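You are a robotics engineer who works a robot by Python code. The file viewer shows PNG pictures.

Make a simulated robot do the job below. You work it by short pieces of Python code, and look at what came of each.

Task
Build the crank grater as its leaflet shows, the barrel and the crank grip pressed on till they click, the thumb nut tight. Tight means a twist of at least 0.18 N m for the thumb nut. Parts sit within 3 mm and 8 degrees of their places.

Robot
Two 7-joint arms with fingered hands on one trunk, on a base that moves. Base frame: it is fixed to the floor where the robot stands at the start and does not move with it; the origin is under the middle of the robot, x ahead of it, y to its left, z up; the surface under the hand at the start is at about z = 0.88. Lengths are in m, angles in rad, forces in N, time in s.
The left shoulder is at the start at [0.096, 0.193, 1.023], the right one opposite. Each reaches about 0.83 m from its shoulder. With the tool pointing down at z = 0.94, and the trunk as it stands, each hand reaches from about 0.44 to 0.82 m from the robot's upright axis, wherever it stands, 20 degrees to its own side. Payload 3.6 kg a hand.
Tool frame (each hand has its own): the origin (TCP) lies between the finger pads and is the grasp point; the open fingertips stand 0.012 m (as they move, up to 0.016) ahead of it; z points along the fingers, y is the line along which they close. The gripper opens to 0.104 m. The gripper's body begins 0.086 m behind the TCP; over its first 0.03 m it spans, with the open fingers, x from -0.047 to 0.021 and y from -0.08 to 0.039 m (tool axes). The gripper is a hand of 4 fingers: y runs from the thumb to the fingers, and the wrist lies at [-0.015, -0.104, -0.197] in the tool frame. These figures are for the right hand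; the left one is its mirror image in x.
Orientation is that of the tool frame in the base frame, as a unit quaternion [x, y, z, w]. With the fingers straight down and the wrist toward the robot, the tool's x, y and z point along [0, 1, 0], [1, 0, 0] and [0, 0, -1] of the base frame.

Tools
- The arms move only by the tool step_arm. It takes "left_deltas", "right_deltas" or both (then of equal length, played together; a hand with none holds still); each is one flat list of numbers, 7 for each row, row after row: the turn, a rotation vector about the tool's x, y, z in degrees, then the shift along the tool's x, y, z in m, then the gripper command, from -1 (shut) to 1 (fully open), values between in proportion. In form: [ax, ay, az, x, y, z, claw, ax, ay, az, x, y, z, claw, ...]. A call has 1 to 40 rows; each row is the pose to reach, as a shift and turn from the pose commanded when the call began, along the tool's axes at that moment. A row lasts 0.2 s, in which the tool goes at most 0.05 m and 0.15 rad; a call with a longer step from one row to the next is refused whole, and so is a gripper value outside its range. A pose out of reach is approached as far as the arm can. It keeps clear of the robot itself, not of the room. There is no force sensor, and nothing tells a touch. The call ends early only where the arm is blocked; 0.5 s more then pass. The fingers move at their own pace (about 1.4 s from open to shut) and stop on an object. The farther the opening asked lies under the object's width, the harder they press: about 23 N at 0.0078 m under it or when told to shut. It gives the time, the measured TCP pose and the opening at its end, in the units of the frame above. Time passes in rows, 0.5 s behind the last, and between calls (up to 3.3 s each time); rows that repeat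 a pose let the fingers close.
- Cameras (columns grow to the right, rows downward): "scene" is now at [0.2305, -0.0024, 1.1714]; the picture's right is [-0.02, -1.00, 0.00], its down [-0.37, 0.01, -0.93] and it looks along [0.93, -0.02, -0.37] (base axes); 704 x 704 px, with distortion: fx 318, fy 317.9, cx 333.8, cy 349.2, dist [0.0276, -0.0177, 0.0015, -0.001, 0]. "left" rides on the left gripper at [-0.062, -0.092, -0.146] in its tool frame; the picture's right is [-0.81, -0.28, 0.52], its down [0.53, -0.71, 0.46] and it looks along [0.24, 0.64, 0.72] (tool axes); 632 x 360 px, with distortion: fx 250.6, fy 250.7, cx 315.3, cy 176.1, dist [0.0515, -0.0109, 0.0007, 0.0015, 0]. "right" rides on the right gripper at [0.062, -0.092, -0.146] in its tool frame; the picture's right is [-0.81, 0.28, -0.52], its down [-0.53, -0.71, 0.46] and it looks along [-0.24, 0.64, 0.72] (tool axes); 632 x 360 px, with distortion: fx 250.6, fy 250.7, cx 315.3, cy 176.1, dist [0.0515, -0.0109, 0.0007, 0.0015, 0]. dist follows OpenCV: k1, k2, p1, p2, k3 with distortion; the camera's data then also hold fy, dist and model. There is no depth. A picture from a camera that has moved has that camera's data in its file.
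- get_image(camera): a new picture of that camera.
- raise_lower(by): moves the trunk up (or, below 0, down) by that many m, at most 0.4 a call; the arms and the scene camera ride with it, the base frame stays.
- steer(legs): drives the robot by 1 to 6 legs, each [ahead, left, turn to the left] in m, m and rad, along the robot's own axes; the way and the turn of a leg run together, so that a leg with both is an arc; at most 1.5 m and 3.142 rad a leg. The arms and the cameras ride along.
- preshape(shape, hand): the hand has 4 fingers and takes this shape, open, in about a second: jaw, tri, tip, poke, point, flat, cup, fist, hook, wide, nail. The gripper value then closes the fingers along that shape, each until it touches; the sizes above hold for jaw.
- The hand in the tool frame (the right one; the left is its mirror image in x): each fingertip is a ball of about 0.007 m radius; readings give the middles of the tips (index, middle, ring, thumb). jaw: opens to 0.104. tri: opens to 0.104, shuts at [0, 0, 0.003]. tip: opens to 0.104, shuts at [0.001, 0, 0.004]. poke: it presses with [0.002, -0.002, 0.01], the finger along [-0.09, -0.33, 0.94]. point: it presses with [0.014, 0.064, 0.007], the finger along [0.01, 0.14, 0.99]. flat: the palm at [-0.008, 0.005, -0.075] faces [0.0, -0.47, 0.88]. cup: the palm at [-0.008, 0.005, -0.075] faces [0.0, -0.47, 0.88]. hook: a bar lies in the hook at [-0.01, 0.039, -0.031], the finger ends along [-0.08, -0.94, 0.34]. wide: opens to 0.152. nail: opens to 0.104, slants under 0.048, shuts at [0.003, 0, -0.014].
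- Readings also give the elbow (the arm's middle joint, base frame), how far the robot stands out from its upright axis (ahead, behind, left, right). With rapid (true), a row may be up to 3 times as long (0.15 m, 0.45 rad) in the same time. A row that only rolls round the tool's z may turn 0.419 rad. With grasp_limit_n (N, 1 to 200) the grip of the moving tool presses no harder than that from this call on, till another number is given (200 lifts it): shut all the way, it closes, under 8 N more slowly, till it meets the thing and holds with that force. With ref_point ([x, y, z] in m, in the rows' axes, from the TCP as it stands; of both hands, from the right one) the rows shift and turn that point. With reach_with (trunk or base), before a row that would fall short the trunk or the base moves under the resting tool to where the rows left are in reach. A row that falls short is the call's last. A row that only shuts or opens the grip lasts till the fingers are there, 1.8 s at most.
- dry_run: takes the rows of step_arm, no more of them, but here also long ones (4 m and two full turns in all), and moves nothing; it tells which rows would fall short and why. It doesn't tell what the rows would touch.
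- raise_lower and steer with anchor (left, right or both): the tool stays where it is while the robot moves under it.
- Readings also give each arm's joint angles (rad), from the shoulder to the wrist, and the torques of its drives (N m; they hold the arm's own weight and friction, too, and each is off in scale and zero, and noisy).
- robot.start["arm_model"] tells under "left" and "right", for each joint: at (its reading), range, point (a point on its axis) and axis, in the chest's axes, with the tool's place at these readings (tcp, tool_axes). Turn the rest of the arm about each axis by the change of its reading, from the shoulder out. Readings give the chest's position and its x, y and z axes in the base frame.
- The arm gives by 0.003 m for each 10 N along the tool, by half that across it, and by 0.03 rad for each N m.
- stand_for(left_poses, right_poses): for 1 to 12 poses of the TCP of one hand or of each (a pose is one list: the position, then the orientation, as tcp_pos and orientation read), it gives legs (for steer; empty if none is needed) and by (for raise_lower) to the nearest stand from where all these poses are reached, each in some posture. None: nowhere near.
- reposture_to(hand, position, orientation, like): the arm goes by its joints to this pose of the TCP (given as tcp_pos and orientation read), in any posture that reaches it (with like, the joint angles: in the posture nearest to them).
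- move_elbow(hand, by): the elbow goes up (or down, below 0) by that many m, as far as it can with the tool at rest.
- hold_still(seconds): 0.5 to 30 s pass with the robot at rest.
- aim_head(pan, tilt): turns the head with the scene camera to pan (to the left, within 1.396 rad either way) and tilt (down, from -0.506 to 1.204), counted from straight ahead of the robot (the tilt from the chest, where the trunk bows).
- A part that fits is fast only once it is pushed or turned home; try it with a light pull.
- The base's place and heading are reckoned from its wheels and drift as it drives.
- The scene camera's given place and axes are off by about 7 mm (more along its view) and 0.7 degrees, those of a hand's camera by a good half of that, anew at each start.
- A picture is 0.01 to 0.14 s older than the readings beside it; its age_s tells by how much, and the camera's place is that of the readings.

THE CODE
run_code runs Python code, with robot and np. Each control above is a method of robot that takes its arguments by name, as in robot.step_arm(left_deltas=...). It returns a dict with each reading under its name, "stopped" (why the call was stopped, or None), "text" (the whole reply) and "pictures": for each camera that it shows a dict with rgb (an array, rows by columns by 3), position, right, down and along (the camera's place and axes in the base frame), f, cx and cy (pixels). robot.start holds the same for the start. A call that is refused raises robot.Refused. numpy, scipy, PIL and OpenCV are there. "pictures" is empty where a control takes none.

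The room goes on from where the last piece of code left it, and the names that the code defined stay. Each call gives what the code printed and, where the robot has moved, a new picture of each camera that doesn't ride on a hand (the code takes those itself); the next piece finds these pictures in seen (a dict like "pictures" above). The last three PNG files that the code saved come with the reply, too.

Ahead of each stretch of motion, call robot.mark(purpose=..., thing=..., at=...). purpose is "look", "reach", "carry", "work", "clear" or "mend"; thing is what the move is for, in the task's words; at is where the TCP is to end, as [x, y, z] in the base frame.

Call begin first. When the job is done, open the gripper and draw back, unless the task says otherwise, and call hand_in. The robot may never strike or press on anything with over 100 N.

Request:
begin()

```text
The code runs in /workdir/runs/start0.
time: 0.0
left_tcp_pos: [0.4947, 0.1636, 1.1458]
left_orientation: [0.707, 0.707, 0.0, 0.0]
left_grip_width: 0.1035
left_shape: jaw
left_fingertips: [[-0.006, 0.0578, 0.0031], [0.0101, 0.0592, 0.0045], [0.0282, 0.0601, 0.0006], [0.0004, -0.0587, 0.0028]]
left_joint angles: [2.637, 0.7, -1.004, 1.719, 1.454, -2.011, 0.946]
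left_joint torques: [11.67, -1.91, 5.58, -0.86, -0.51, 0.29, -0.02]
left_elbow: [0.3233, 0.3787, 1.1412]
right_tcp_pos: [0.4601, -0.2076, 1.1399]
right_orientation: [0.707, 0.707, 0.0, 0.0]
right_grip_width: 0.1035
right_shape: jaw
right_fingertips: [[0.0057, 0.0577, 0.0029], [-0.0106, 0.0587, 0.0042], [-0.0279, 0.0593, -0.0006], [-0.0001, -0.0594, 0.0013]]
right_joint angles: [2.66, 0.873, -0.997, 1.847, -1.583, 2.011, -2.206]
right_joint torques: [7.62, -2.8, 7.5, -1.15, -0.32, -0.59, 0.07]
right_elbow: [0.2855, -0.4153, 1.1329]
trunk travel left (down, up): [-0.25, 0.286]
robot x, y, heading: [0.0003, 0.0012, -0.002]
stands out: [0.571, 0.292, 0.452, 0.493]
chest position: [0.0801, 0.0007, 1.0351]
chest axes: [[0.8012, 0.0, -0.5984], [0.0, 1.0, 0.0], [0.5984, 0.0, 0.8012]]
head pan, tilt: [-0.023, 0.382]
at 0 s; pictures: scene
```

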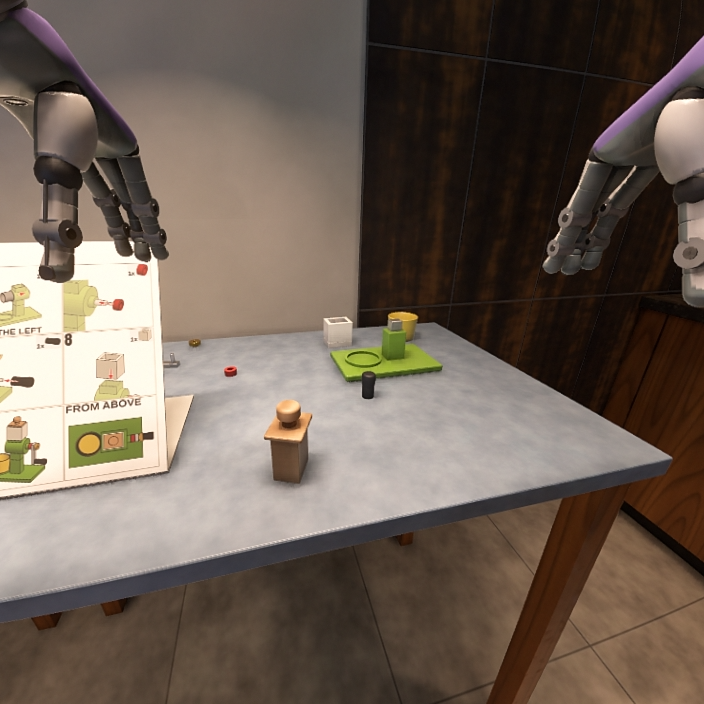

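```python
from PIL import Image
import cv2, json
def save(p,name,scale=1):
    im=Image.fromarray(p['rgb'])
    if scale!=1: im=im.resize((int(im.width*scale),int(im.height*scale)),Image.LANCZOS)
    im.save(name)
print(robot.start.keys())
for k,v in robot.start.items():
    if k not in('pictures','text'): print(k,v)
for c in ['left','right']:
    r=robot.get_image(camera=c)
    p=r['pictures'][c]
    print({k:v for k,v in p.items() if k!='rgb'})
    save(p,c+'.png',2)
print({k:v for k,v in robot.start['pictures']['scene'].items() if k!='rgb'})
```

```text
dict_keys(['stopped', 'text', 'time', 'left_tcp_pos', 'left_orientation', 'left_grip_width', 'left_shape', 'left_fingertips', 'left_joint angles', 'left_joint torques', 'left_elbow', 'right_tcp_pos', 'right_orientation', 'right_grip_width', 'right_shape', 'right_fingertips', 'right_joint angles', 'right_joint torques', 'right_elbow', 'trunk travel left (down, up)', 'robot x, y, heading', 'stands out', 'chest position', 'chest axes', 'head pan, tilt', 'pictures', 'arm_model'])
stopped None
time 0.0
left_tcp_pos [0.4947, 0.1636, 1.1458]
left_orientation [0.707, 0.707, 0.0, 0.0]
left_grip_width 0.1035
left_shape jaw
left_fingertips [[-0.006, 0.0578, 0.0031], [0.0101, 0.0592, 0.0045], [0.0282, 0.0601, 0.0006], [0.0004, -0.0587, 0.0028]]
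left_joint angles [2.637, 0.7, -1.004, 1.719, 1.454, -2.011, 0.946]
left_joint torques [11.67, -1.91, 5.58, -0.86, -0.51, 0.29, -0.02]
left_elbow [0.3233, 0.3787, 1.1412]
right_tcp_pos [0.4601, -0.2076, 1.1399]
right_orientation [0.707, 0.707, 0.0, 0.0]
right_grip_width 0.1035
right_shape jaw
right_fingertips [[0.0057, 0.0577, 0.0029], [-0.0106, 0.0587, 0.0042], [-0.0279, 0.0593, -0.0006], [-0.0001, -0.0594, 0.0013]]
right_joint angles [2.66, 0.873, -0.997, 1.847, -1.583, 2.011, -2.206]
right_joint torques [7.62, -2.8, 7.5, -1.15, -0.32, -0.59, 0.07]
right_elbow [0.2855, -0.4153, 1.1329]
trunk travel left (down, up) [-0.25, 0.286]
robot x, y, heading [0.0003, 0.0012, -0.002]
stands out [0.571, 0.292, 0.452, 0.493]
chest position [0.0801, 0.0007, 1.0351]
chest axes [[0.8012, 0.0, -0.5984], [0.0, 1.0, 0.0], [0.5984, 0.0, 0.8012]]
head pan, tilt [-0.023, 0.382]
arm_model {'left': {'at': [2.63702, 0.69935, -1.00409, 1.71967, 1.45368, -2.0101, 0.94579], 'range': [[-1.15192, 2.96706], [-0.40143, 2.56563], [-2.56563, 2.56563], [0.03491, 2.51327], [-2.86234, 2.86234], [-2.00713, 2.00713], [-3.00197, 3.00197]], 'point': [[0.02, 0.1246, 0.0], [0.02, 0.1926, 0.0], [0.0546, 0.2529, 0.0627], [0.1294, 0.3746, 0.2305], [0.1152, 0.3227, 0.3108], [0.0642, 0.179, 0.4336], [0.117, 0.179, 0.4182]], 'axis': [[0.0, -1.0, 0.0], [-0.8754, 0.0, 0.4834], [-0.3699, -0.6437, -0.67], [0.9056, -0.4109, -0.1052], [0.2602, 0.734, -0.6273], [-0.2269, -0.5851, -0.7786], [-0.9601, 0.0, 0.2798]], 'slides': [False, False, False, False, False, False, False], 'tcp': [0.2659, 0.164, 0.3381], 'tool_axes': [[0.0, 1.0, 0.0], [0.8012, 0.0, 0.5984], [0.5984, 0.0, -0.8012]]}, 'right': {'at': [2.65936, 0.87214, -0.99606, 1.84726, -1.58319, 2.00992, -2.20679], 'range': [[-1.15192, 2.96706], [-0.40143, 2.56563], [-2.56563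, 2.56563], [0.03491, 2.51327], [-2.86234, 2.86234], [-2.00713, 2.00713], [-3.00197, 3.00197]], 'point': [[0.02, -0.1246, 0.0], [0.02, -0.1926, 0.0], [0.0479, -0.2643, 0.0533], [0.1077, -0.4158, 0.2017], [0.0908, -0.3658, 0.2828], [0.0403, -0.2232, 0.4071], [0.0931, -0.2232, 0.3917]], 'axis': [[0.0, -1.0, 0.0], [0.886, 0.0, -0.4638], [0.2983, -0.7657, 0.5698], [-0.9367, -0.3496, 0.0205], [-0.258, 0.7284, 0.6348], [-0.2253, 0.5936, -0.7726], [0.9601, 0.0002, -0.2798]], 'slides': [False, False, False, False, False, False, False], 'tcp': [0.242, -0.2082, 0.3115], 'tool_axes': [[-0.0003, 1.0, -0.0005], [0.8012, 0.0005, 0.5983], [0.5983, -0.0002, -0.8012]]}}
{'position': array([0.4033, 0.1017, 1.2926]), 'right': array([-0.2759, -0.8099, -0.5177]), 'down': array([-0.7122,  0.5339, -0.4558]), 'along': array([ 0.6455,  0.243 , -0.7241]), 'f': 250.6, 'cx': 315.3, 'cy': 176.1, 'fy': 250.7, 'dist': array([ 0.0515, -0.0109,  0.0007,  0.0015,  0.    ]), 'model': 'radial', 'age_s': 0.025}
{'position': array([ 0.3681, -0.145 ,  1.2876]), 'right': array([ 0.2754, -0.8097,  0.5181]), 'down': array([-0.7129, -0.5337, -0.4549]), 'along': array([ 0.6448, -0.244 , -0.7243]), 'f': 250.6, 'cx': 315.3, 'cy': 176.1, 'fy': 250.7, 'dist': array([ 0.0515, -0.0109,  0.0007,  0.0015,  0.    ]), 'model': 'radial', 'age_s': 0.04}
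{'position': array([ 0.2305, -0.0024,  1.1714]), 'right': array([-0.0234, -0.9997,  0.    ]), 'down': array([-0.3735,  0.0087, -0.9276]), 'along': array([ 0.9273, -0.0217, -0.3736]), 'f': 318.0, 'cx': 333.8, 'cy': 349.2, 'fy': 317.9, 'dist': array([ 0.0276, -0.0177,  0.0015, -0.001 ,  0.    ]), 'model': 'radial', 'age_s': 0.031}
at 0 s; pictures: left.png, right.png
```

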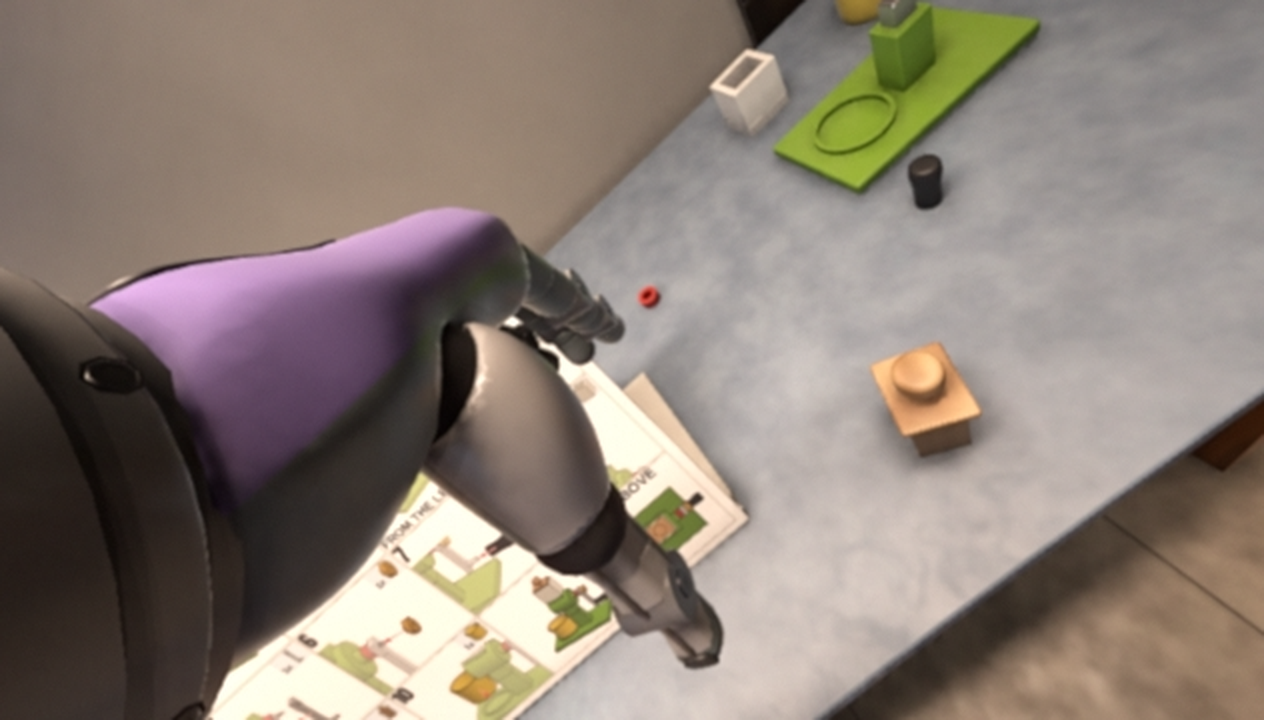

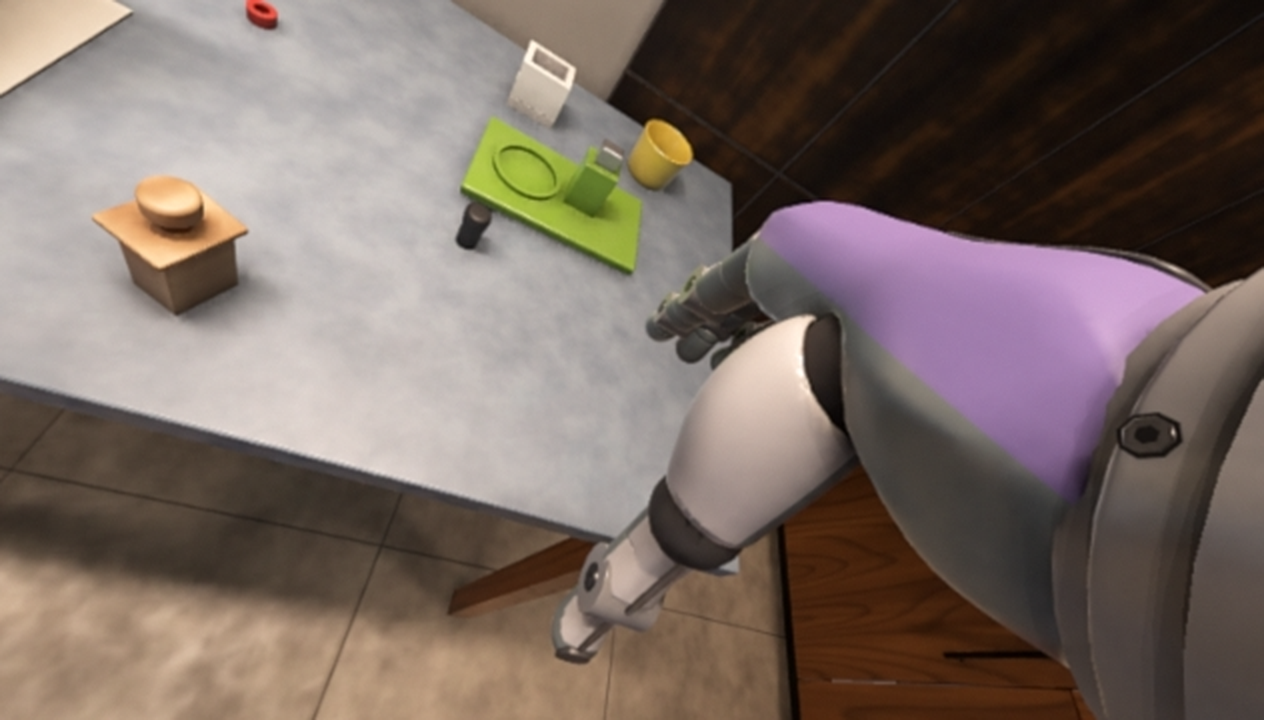

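```python
S0=robot.start['pictures']['scene']
L0=robot.get_image(camera='left')['pictures']['left']; R0=robot.get_image(camera='right')['pictures']['right']
robot.mark(purpose='look',thing='leaflet',at=[0.4947,0.1636,1.1458])
r=robot.aim_head(pan=0.8,tilt=0.45)
print(r['text'])
S1=robot.get_image(camera='scene')['pictures']['scene']
save(S1,'s1.png',2)
```

```text
time: 1.6
left_tcp_pos: [0.4947, 0.1636, 1.1458]
left_orientation: [0.707, 0.707, 0.0, 0.0]
left_grip_width: 0.1035
left_shape: jaw
left_fingertips: [[-0.006, 0.0578, 0.0031], [0.0101, 0.0592, 0.0045], [0.0282, 0.0601, 0.0006], [0.0004, -0.0587, 0.0028]]
left_joint angles: [2.637, 0.7, -1.004, 1.719, 1.454, -2.011, 0.946]
left_joint torques: [11.39, -1.79, 5.52, -1.07, -0.53, 0.28, -0.05]
left_elbow: [0.3233, 0.3787, 1.1412]
right_tcp_pos: [0.4601, -0.2076, 1.1399]
right_orientation: [0.707, 0.707, 0.0, 0.0]
right_grip_width: 0.1035
right_shape: jaw
right_fingertips: [[0.0057, 0.0577, 0.0029], [-0.0106, 0.0587, 0.0042], [-0.0279, 0.0593, -0.0006], [-0.0001, -0.0594, 0.0013]]
right_joint angles: [2.66, 0.873, -0.997, 1.847, -1.583, 2.011, -2.206]
right_joint torques: [7.65, -2.84, 7.58, -1.11, -0.32, -0.58, 0.05]
right_elbow: [0.2855, -0.4153, 1.1329]
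trunk travel left (down, up): [-0.25, 0.286]
robot x, y, heading: [0.0003, 0.0012, -0.002]
stands out: [0.571, 0.292, 0.452, 0.493]
chest position: [0.0801, 0.0007, 1.0351]
chest axes: [[0.8012, 0.0, -0.5984], [0.0, 1.0, 0.0], [0.5984, 0.0, 0.8012]]
head pan, tilt: [0.801, 0.449]
at 2 s; pictures: scene, s1.png
```

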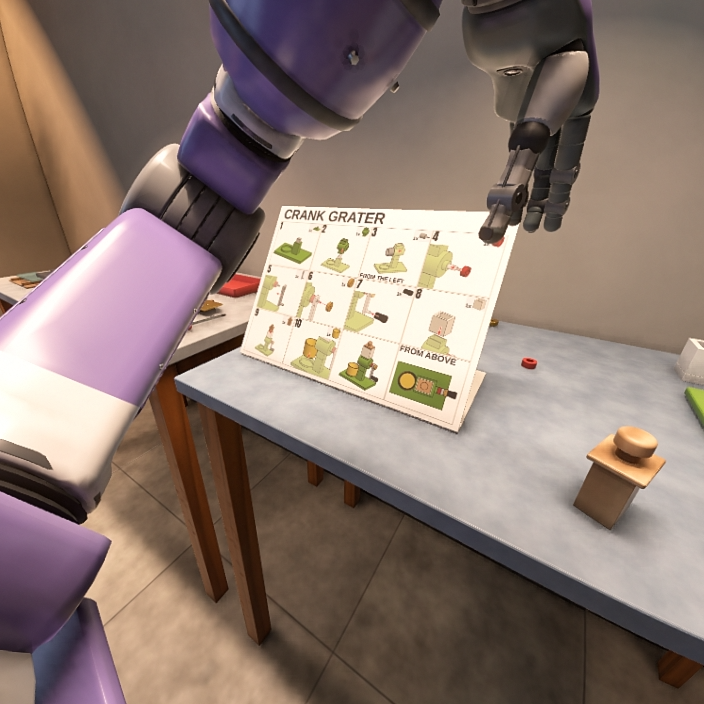

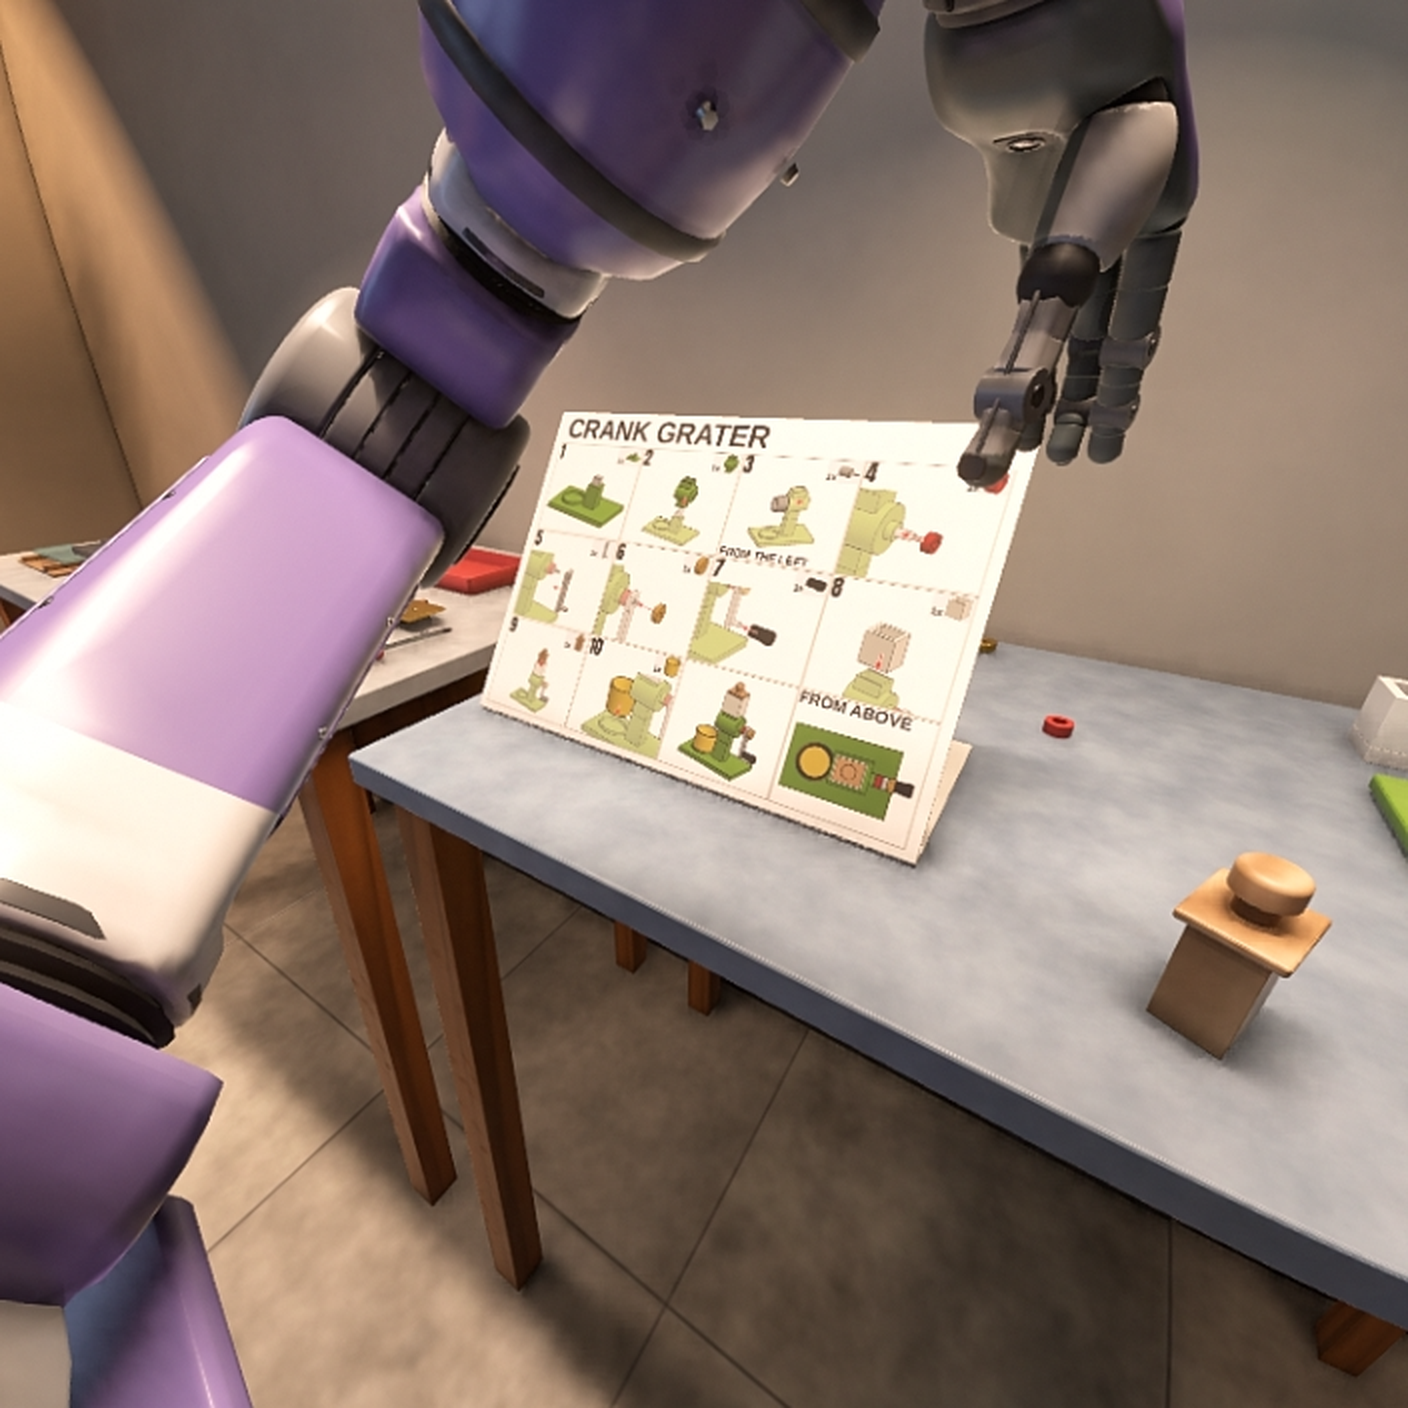

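```python
from scipy.spatial.transform import Rotation as Rot
def Kof(p): return np.array([[p['f'],0,p['cx']],[0,p.get('fy',p['f']),p['cy']],[0,0,1.]])
def Rof(p):
    M=np.array([p['right'],p['down'],p['along']],float).T
    u,s,vt=np.linalg.svd(M); return u@vt
def ray(p,u,v):
    n=cv2.undistortPoints(np.array([[[u,v]]],float),Kof(p),np.array(p['dist'],float))[0,0]
    d=Rof(p)@np.array([n[0],n[1],1.]); return d/np.linalg.norm(d)
def onz(p,u,v,z):
    d=ray(p,u,v); o=np.array(p['position']); return o+d*(z-o[2])/d[2]
def proj(p,X):
    X=np.atleast_2d(np.array(X,float)); Xc=(X-p['position'])@Rof(p)
    uv,_=cv2.projectPoints(Xc,np.zeros(3),np.zeros(3),Kof(p),np.array(p['dist'],float)); return uv[:,0,:]
def tri(obs):
    A=np.zeros((3,3));b=np.zeros(3)
    for p,u,v in obs:
        d=ray(p,u,v);M=np.eye(3)-np.outer(d,d);A+=M;b+=M@p['position']
    X=np.linalg.solve(A,b)
    return X,[np.round(proj(p,X)[0]-[u,v],1) for p,u,v in obs]
def crop(p,box,name,scale=4,grid=0):
    x0,y0,x1,y1=box
    im=cv2.resize(p['rgb'][y0:y1,x0:x1],None,fx=scale,fy=scale,interpolation=cv2.INTER_CUBIC).copy()
    if grid:
        for x in range((x0+grid-1)//grid*grid,x1,grid):
            X=int((x-x0+.5)*scale); cv2.line(im,(X,0),(X,8),(0,255,255),1); cv2.putText(im,str(x),(X-10,20),cv2.FONT_HERSHEY_SIMPLEX,.38,(0,255,255),1)
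        for y in range((y0+grid-1)//grid*grid,y1,grid):
            Y=int((y-y0+.5)*scale); cv2.line(im,(0,Y),(8,Y),(0,255,255),1); cv2.putText(im,str(y),(10,Y+4),cv2.FONT_HERSHEY_SIMPLEX,.38,(0,255,255),1)
    Image.fromarray(im).save(name); return im
src=np.float32([[281.5,206],[519,212],[458,431],[241,353]])
W,H=1600,1130
M=cv2.getPerspectiveTransform(src,np.float32([[0,0],[W,0],[W,H],[0,H]]))
Image.fromarray(cv2.warpPerspective(S1['rgb'],M,(W,H),flags=cv2.INTER_CUBIC)).save('leaf.png')
crop(S0,(0,230,180,500),'leaf0.png',5)
crop(S0,(150,290,460,420),'parts.png',5,grid=20)
for n,u,v in [('leafBR',458,431),('leafBL',241,353),('corner',176,378)]:
    print(n,onz(S1,u,v,.88))
for n,u,v in [('plateFL',347,381),('plateFR',442,370),('plateBL',331,355),('grip',368,396),('pusher',288,480),('red',230,373),('nut',194,344),('hopper',338,345),('cup',402,338),('tcorner',672,459),('tback',436,323),('tedge',0,602)]:
    print(n,onz(S0,u,v,.88))
```

```text
leafBR [0.55476334 0.19852207 0.88      ]
leafBL [0.46492728 0.61328146 0.88      ]
corner [0.33560448 0.60371965 0.88      ]
plateFL [ 0.78603982 -0.04134228  0.88      ]
plateFR [ 0.83152754 -0.24449691  0.88      ]
plateBL [ 0.91751967 -0.01190838  0.88      ]
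grip [ 0.72758465 -0.07545676  0.88      ]
pusher [0.53170487 0.04591184 0.88      ]
red [0.82768566 0.1976951  0.88      ]
nut [0.99811912 0.33521735 0.88      ]
hopper [ 0.98205445 -0.03064395  0.88      ]
cup [ 1.0302071  -0.20440827  0.88      ]
tcorner [ 0.55763947 -0.45695247  0.88      ]
tback [ 1.16273194 -0.33897315  0.88      ]
tedge [0.40270709 0.26910357 0.88      ]
at 2 s; pictures: leaf.png, leaf0.png, parts.png
```

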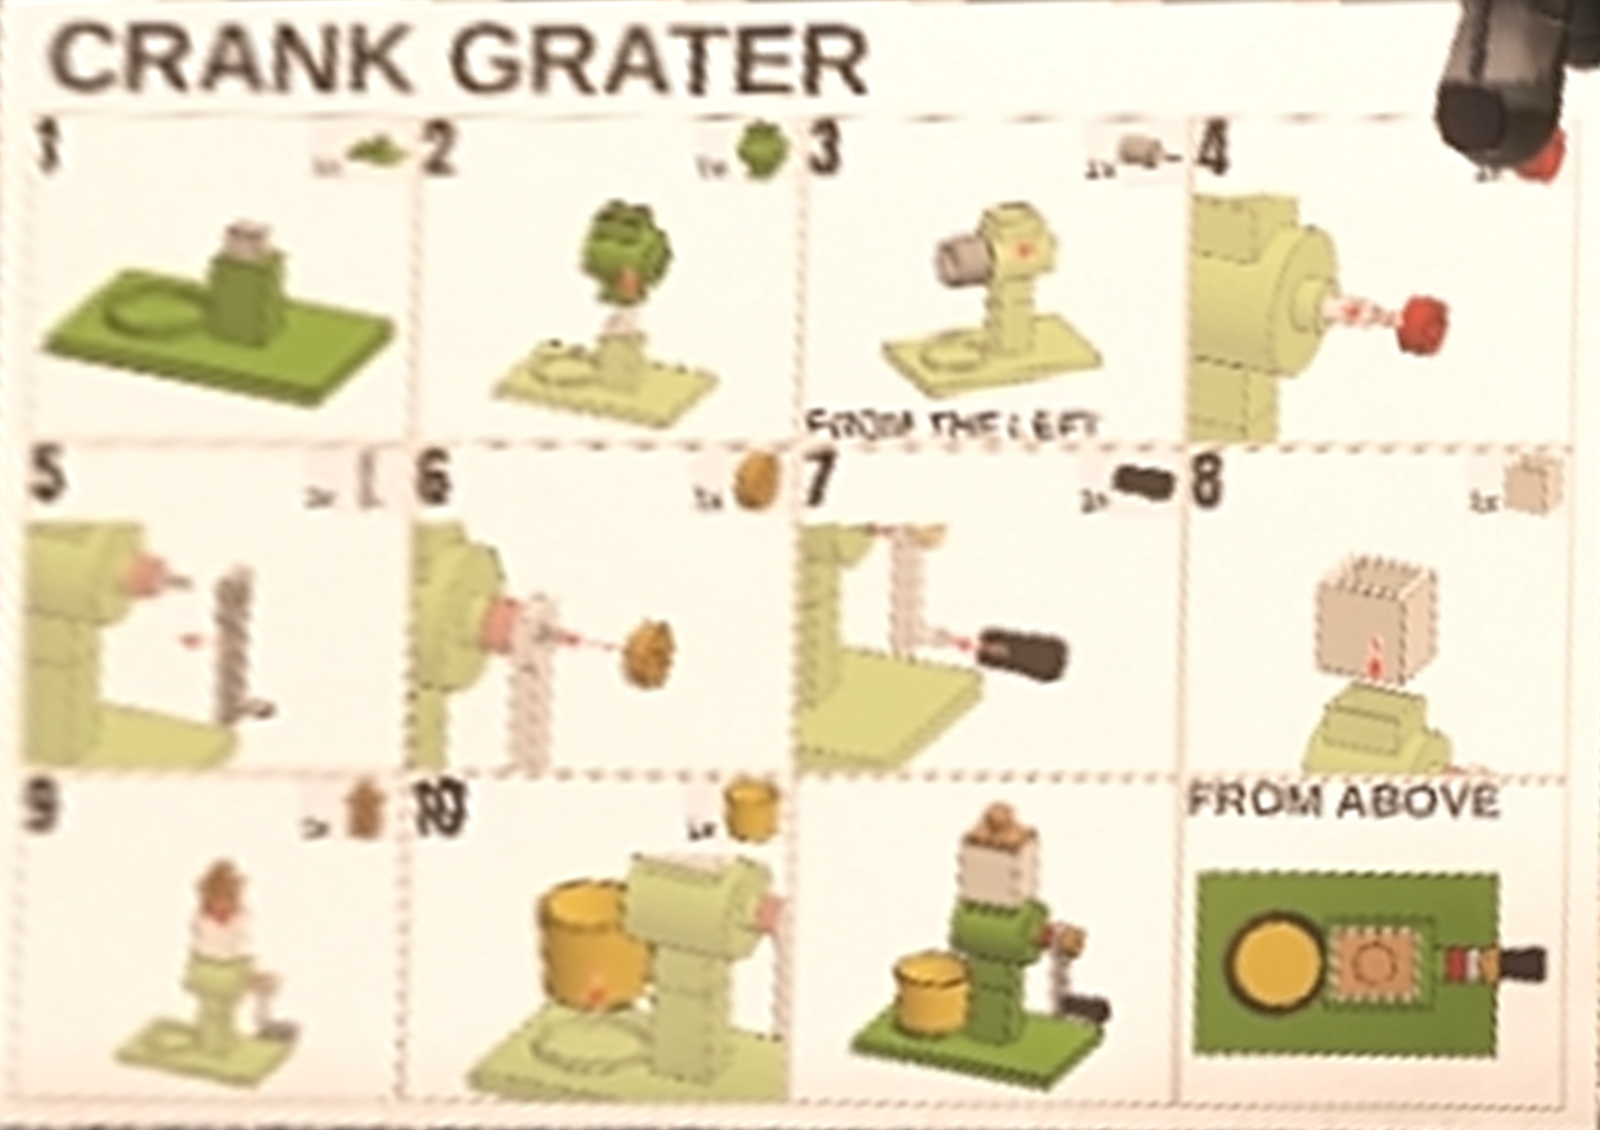

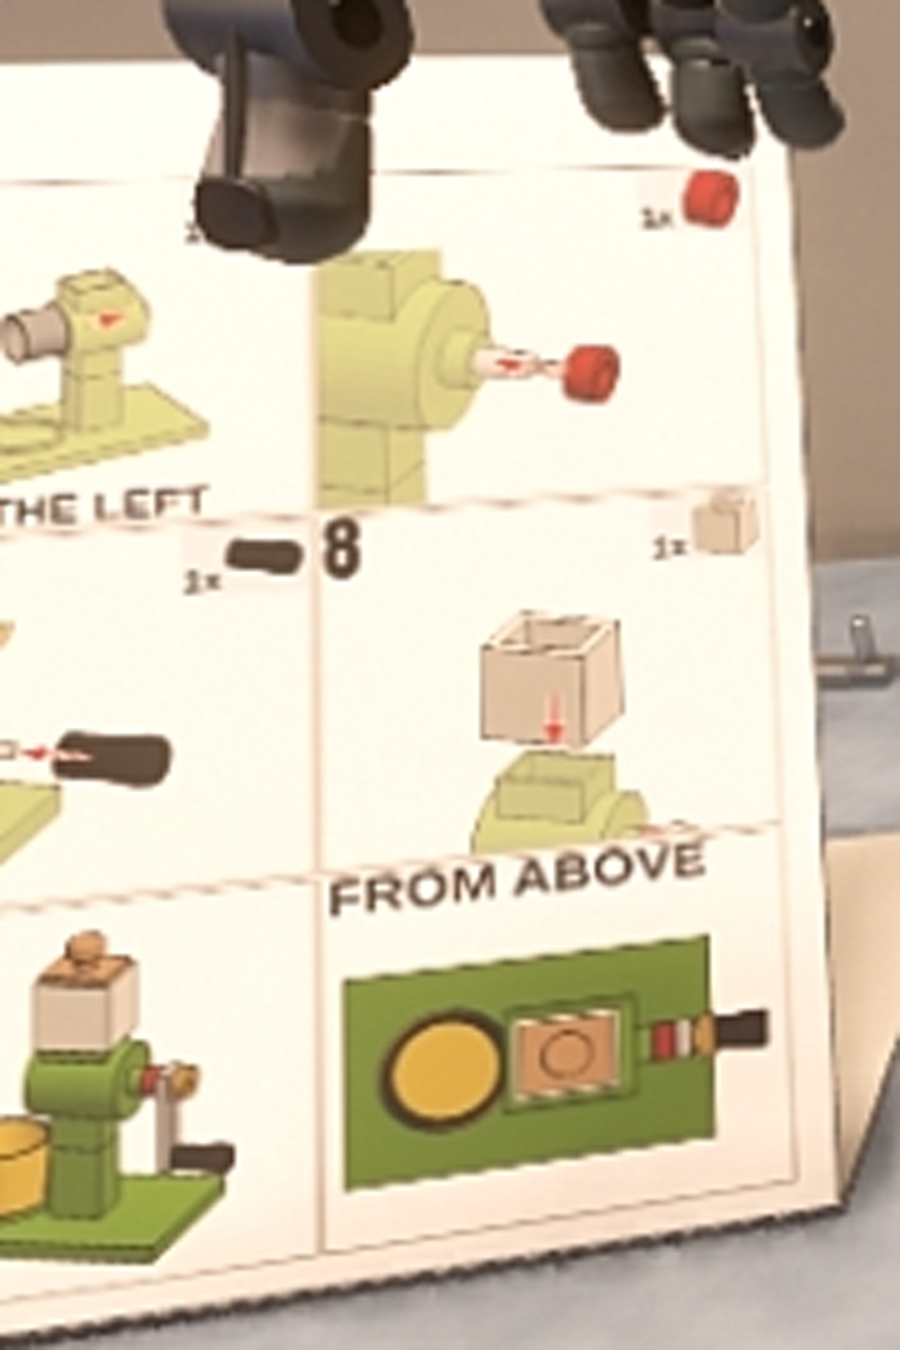

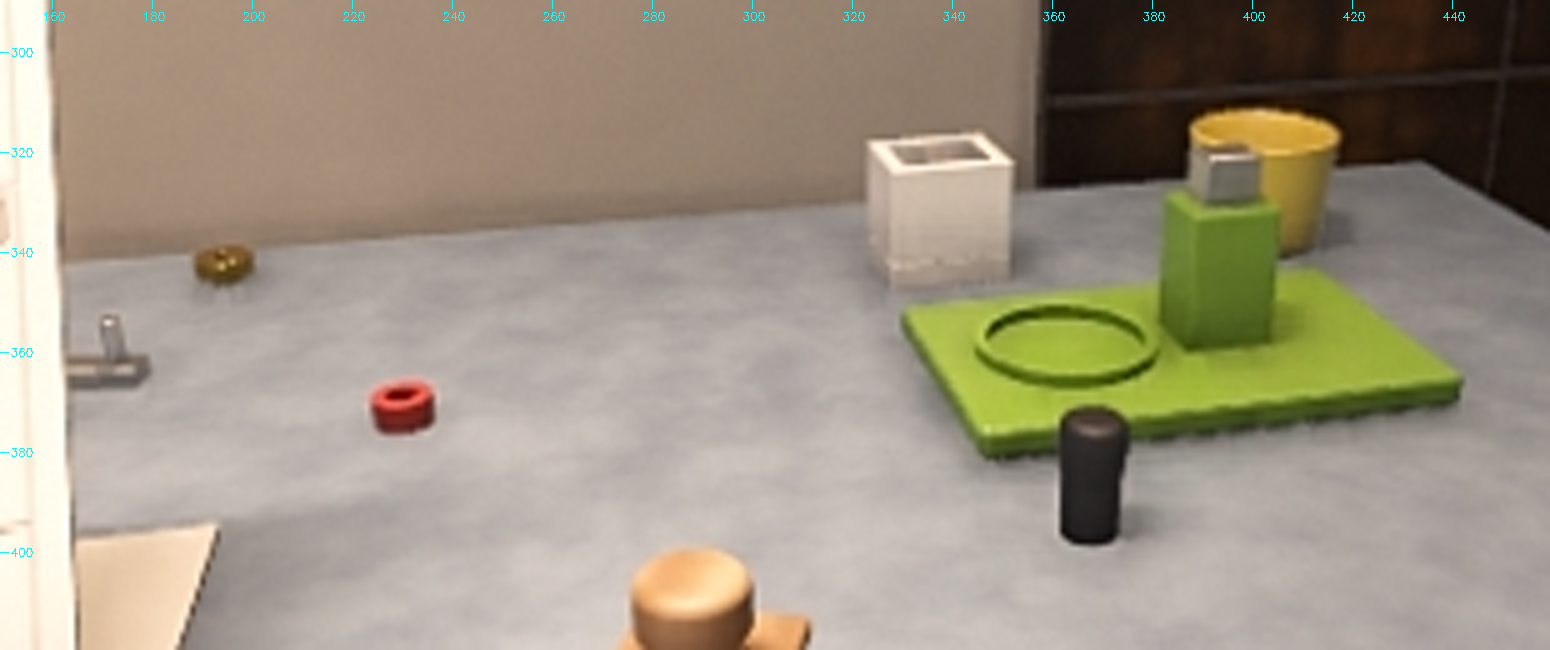

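```python
robot.mark(purpose='look',thing='housing and barrel',at=[0.4947,0.1636,1.42])
r=robot.raise_lower(by=0.28)
print(r['text'])
r=robot.aim_head(pan=0.3,tilt=0.55)
S2=robot.get_image(camera='scene')['pictures']['scene']
L2=robot.get_image(camera='left')['pictures']['left']; R2=robot.get_image(camera='right')['pictures']['right']
print({k:v for k,v in S2.items() if k!='rgb'})
save(L2,'left.png',2);save(R2,'right.png',2)
```

```text
time: 5.5
left_tcp_pos: [0.4959, 0.1648, 1.4256]
left_orientation: [0.708, 0.707, 0.0, 0.001]
left_grip_width: 0.1035
left_shape: jaw
left_fingertips: [[-0.006, 0.0578, 0.0031], [0.0101, 0.0592, 0.0045], [0.0282, 0.0601, 0.0006], [0.0004, -0.0587, 0.0028]]
left_joint angles: [2.012, 0.531, -0.906, 1.407, 1.164, -1.967, 0.691]
left_joint torques: [13.23, -0.97, 5.06, 0.55, -0.38, 0.5, -0.05]
left_elbow: [0.2706, 0.3299, 1.4058]
right_tcp_pos: [0.4607, -0.2085, 1.4196]
right_orientation: [0.705, 0.709, 0.0, 0.0]
right_grip_width: 0.1036
right_shape: jaw
right_fingertips: [[0.0057, 0.0577, 0.0029], [-0.0106, 0.0587, 0.0042], [-0.0279, 0.0593, -0.0006], [-0.0001, -0.0594, 0.0013]]
right_joint angles: [2.128, 0.761, -1.096, 1.571, -1.747, 1.874, -2.402]
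right_joint torques: [8.67, -2.34, 7.62, -0.35, -0.32, -0.68, 0.06]
right_elbow: [0.2271, -0.3892, 1.4177]
trunk travel left (down, up): [-0.53, 0.006]
robot x, y, heading: [0.0004, 0.0012, -0.002]
stands out: [0.571, 0.26, 0.41, 0.466]
chest position: [-0.0105, 0.0008, 1.3109]
chest axes: [[0.9894, 0.0, -0.1452], [0.0, 1.0, 0.0], [0.1452, 0.0, 0.9894]]
head pan, tilt: [0.801, 0.449]
{'position': array([0.1011, 0.0286, 1.4493]), 'right': array([ 0.2954, -0.9554,  0.    ]), 'down': array([-0.4984, -0.1541, -0.8531]), 'along': array([ 0.8151,  0.252 , -0.5217]), 'f': 318.0, 'cx': 333.8, 'cy': 349.2, 'fy': 317.9, 'dist': array([ 0.0276, -0.0177,  0.0015, -0.001 ,  0.    ]), 'model': 'radial', 'age_s': 0.022}
at 7 s; pictures: scene, left.png, right.png
```

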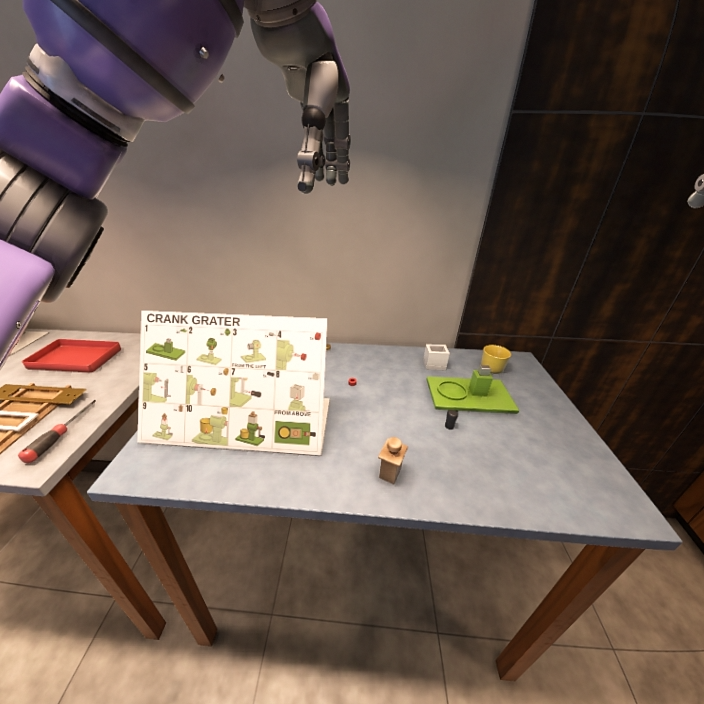

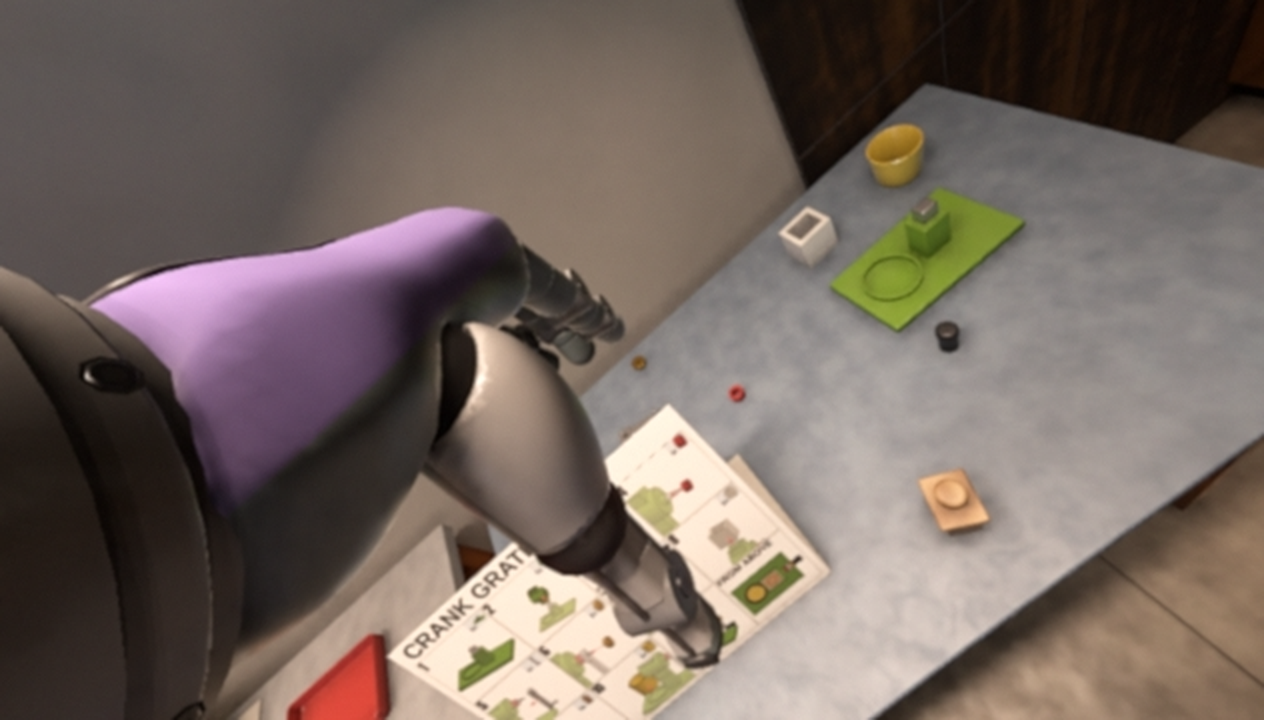

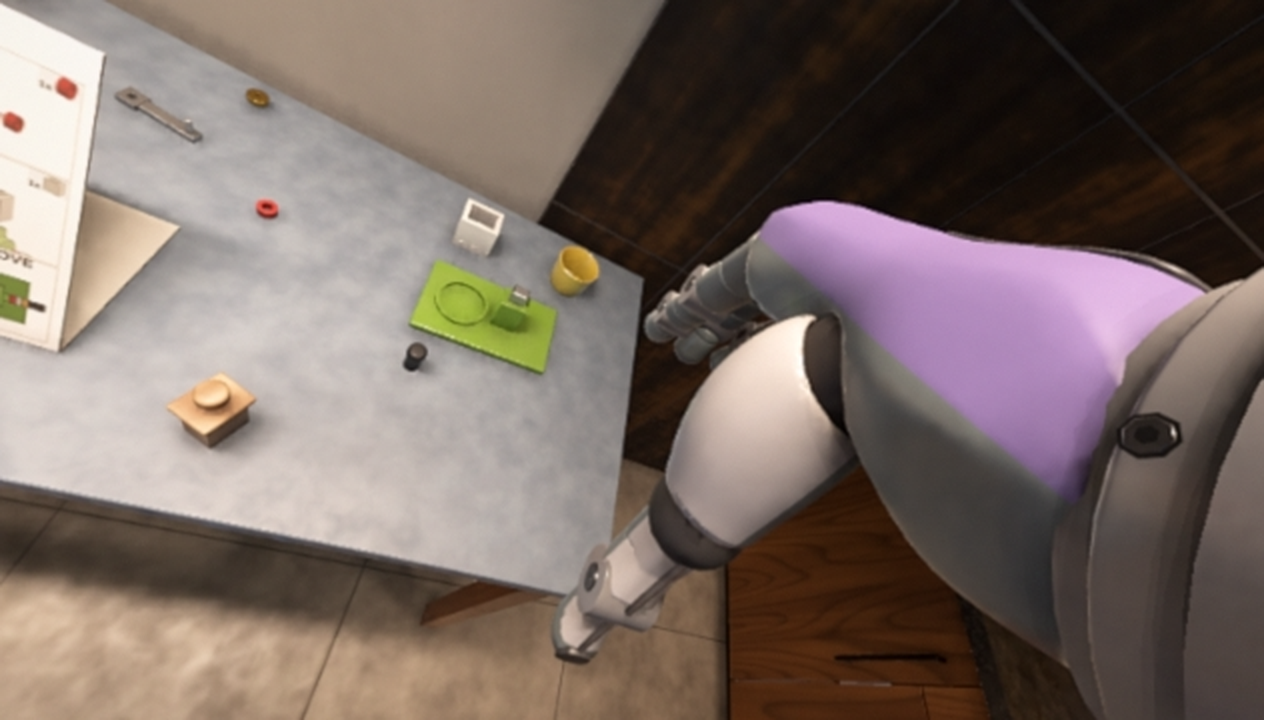

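```python
crop(S2,(410,330,540,440),'a.png',8,grid=10)
print('corner R',tri([(S0,672,459),(S2,682,542)]))
print('corner L',tri([(S1,176,378),(S2,88,492)]))
print('corner back',tri([(S0,436,323),(S2,531,352),(R0,366,92),(R2,322,139),(L2,464,42)]))
print('red',tri([(S0,230,369),(S2,352.5,380.5),(S1,529,361),(R2,133.5,104),(L2,368.5,196.5),(L0,324.5,148),(R0,131,6)]))
print('leaf TR',tri([(S1,519,212),(S2,327,318),(L2,334,202),(R2,52,27)]))
print('leaf TL',tri([(S1,281.5,206),(S2,141.5,311),(L2,194,328)]))
print('leaf BR',tri([(S1,458,431),(S2,322.5,455),(S0,167,472),(L2,415,286),(R2,31,175)]))
print('leaf foot',tri([(S0,193,395),(S2,329.5,398.5),(R2,89,114),(L2,369,228)]))
for n,p,u,v in [('t2 corner',S2,43,492),('t2',S2,138,383),('crankhub',R2,65,49),('crankend',R2,99,68),('nut',R2,129,49)]:
    print(n,onz(p,u,v,.88))
crop(R2,(0,0,160,120),'b.png',8,grid=10)
```

```text
corner R (array([ 0.56268918, -0.46256194,  0.87650789]), [array([-0.7, -0.6]), array([0.4, 0.6])])
corner L (array([0.33676478, 0.60914196, 0.87703364]), [array([-0.1,  0.1]), array([ 0.1, -0.1])])
corner back (array([ 1.16491986, -0.3387804 ,  0.88361191]), [array([-0.1, -1.3]), array([1.8, 0.1]), array([-1.2,  1. ]), array([-0.7,  1. ]), array([-1.9, -0.7])])
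red (array([0.81947574, 0.19297486, 0.89247778]), [array([0.5, 0.2]), array([0.4, 0.5]), array([ 1.8, -0.6]), array([-0.5,  0.6]), array([-0.9, -0.4]), array([-1.2, -0.1]), array([-1.1,  1.1])])
leaf TR (array([0.6955732 , 0.22896545, 1.14533941]), [array([ 2. , -0.3]), array([-0.5,  0.1]), array([-0.9, -0.1]), array([-0.2,  1. ])])
leaf TL (array([0.60504847, 0.63748864, 1.14627491]), [array([0.1, 0. ]), array([-0.1, -0. ]), array([-0.,  0.])])
leaf BR (array([0.54825162, 0.19576716, 0.88433258]), [array([0.2, 0.7]), array([-1.3,  0.5]), array([ 0.6, -2. ]), array([-0.2, -1.8]), array([-1.4,  1.4])])
leaf foot (array([0.73116278, 0.23504843, 0.8860005 ]), [array([-0.2, -0.6]), array([0.2, 0.6]), array([-0.7,  0.5]), array([-0.5, -0.7])])
t2 corner [0.30913614 0.69081263 0.88      ]
t2 [0.64407389 0.7908876  0.88      ]
crankhub [0.86657006 0.40303438 0.88      ]
crankend [0.87260841 0.32338267 0.88      ]
nut [0.99294855 0.332469   0.88      ]
at 7 s; pictures: a.png, b.png
```

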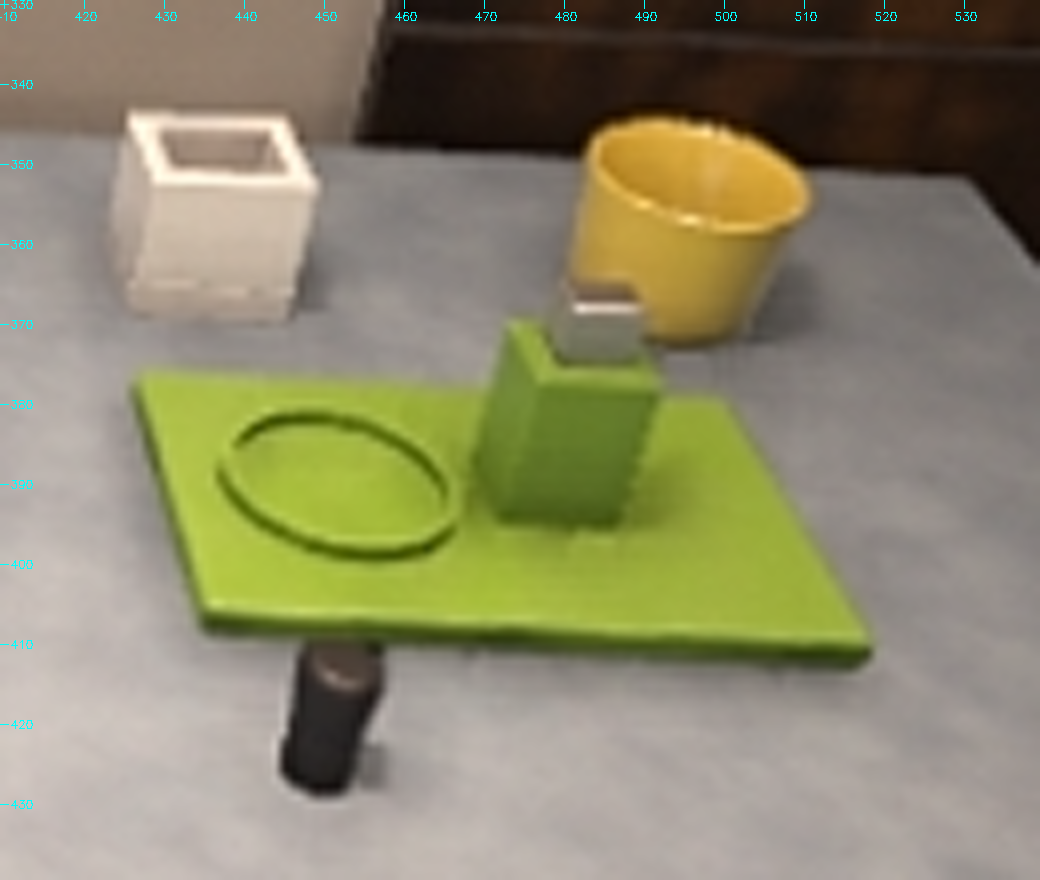

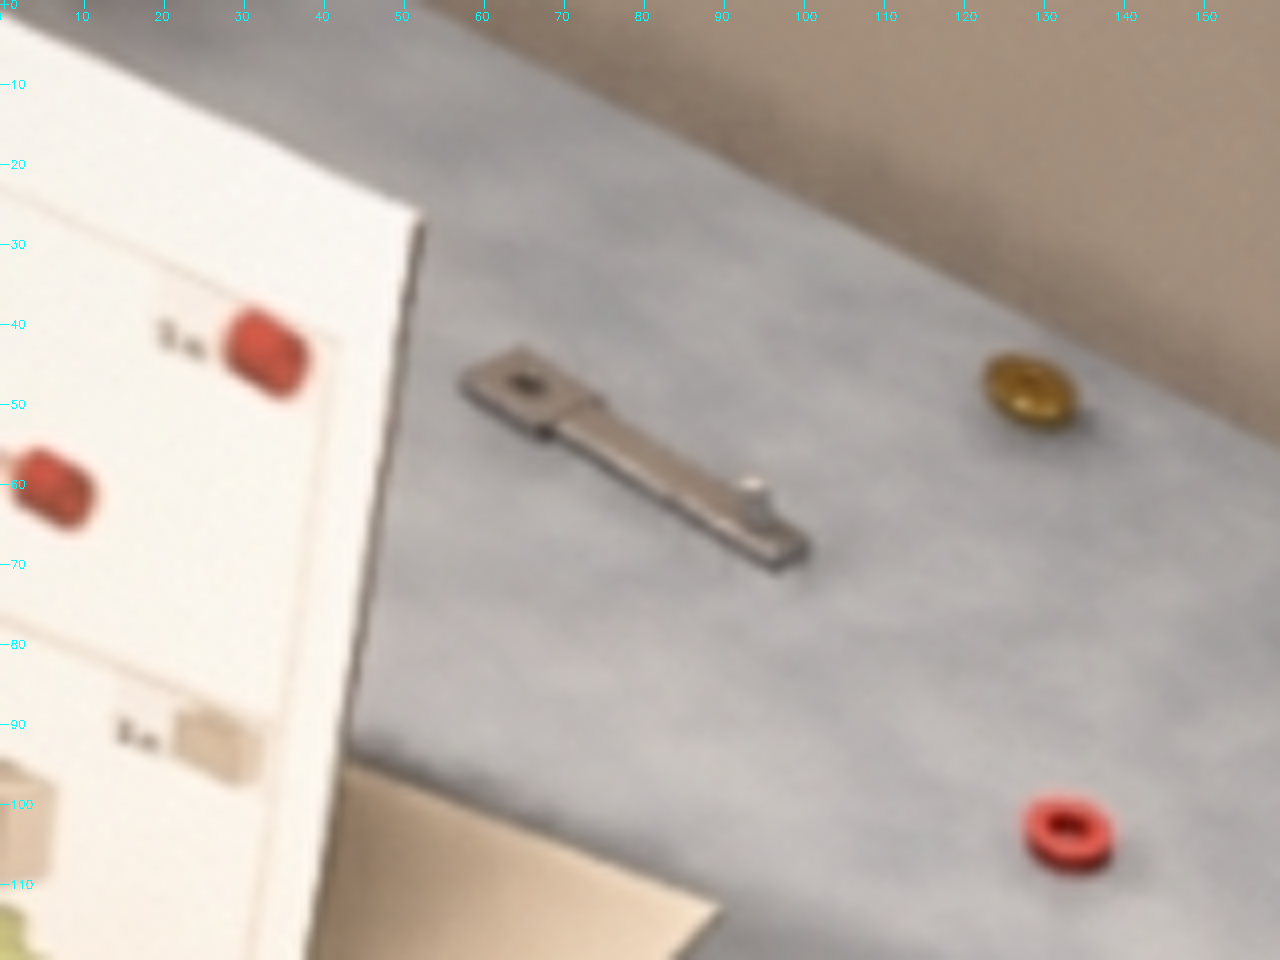

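```python
robot.mark(purpose='look',thing='room between the robot and the table',at=[0.4959,0.1648,1.4256])
r=robot.aim_head(pan=0.0,tilt=1.2)
S3=robot.get_image(camera='scene')['pictures']['scene']
print({k:v for k,v in S3.items() if k!='rgb'})
```

```text
{'position': array([6.7700e-02, 1.0000e-04, 1.3969e+00]), 'right': array([ 0.0013, -1.    ,  0.    ]), 'down': array([-0.9311, -0.0012, -0.3649]), 'along': array([ 3.649e-01,  5.000e-04, -9.311e-01]), 'f': 318.0, 'cx': 333.8, 'cy': 349.2, 'fy': 317.9, 'dist': array([ 0.0276, -0.0177,  0.0015, -0.001 ,  0.    ]), 'model': 'radial', 'age_s': 0.017}
at 8 s; pictures: scene
```

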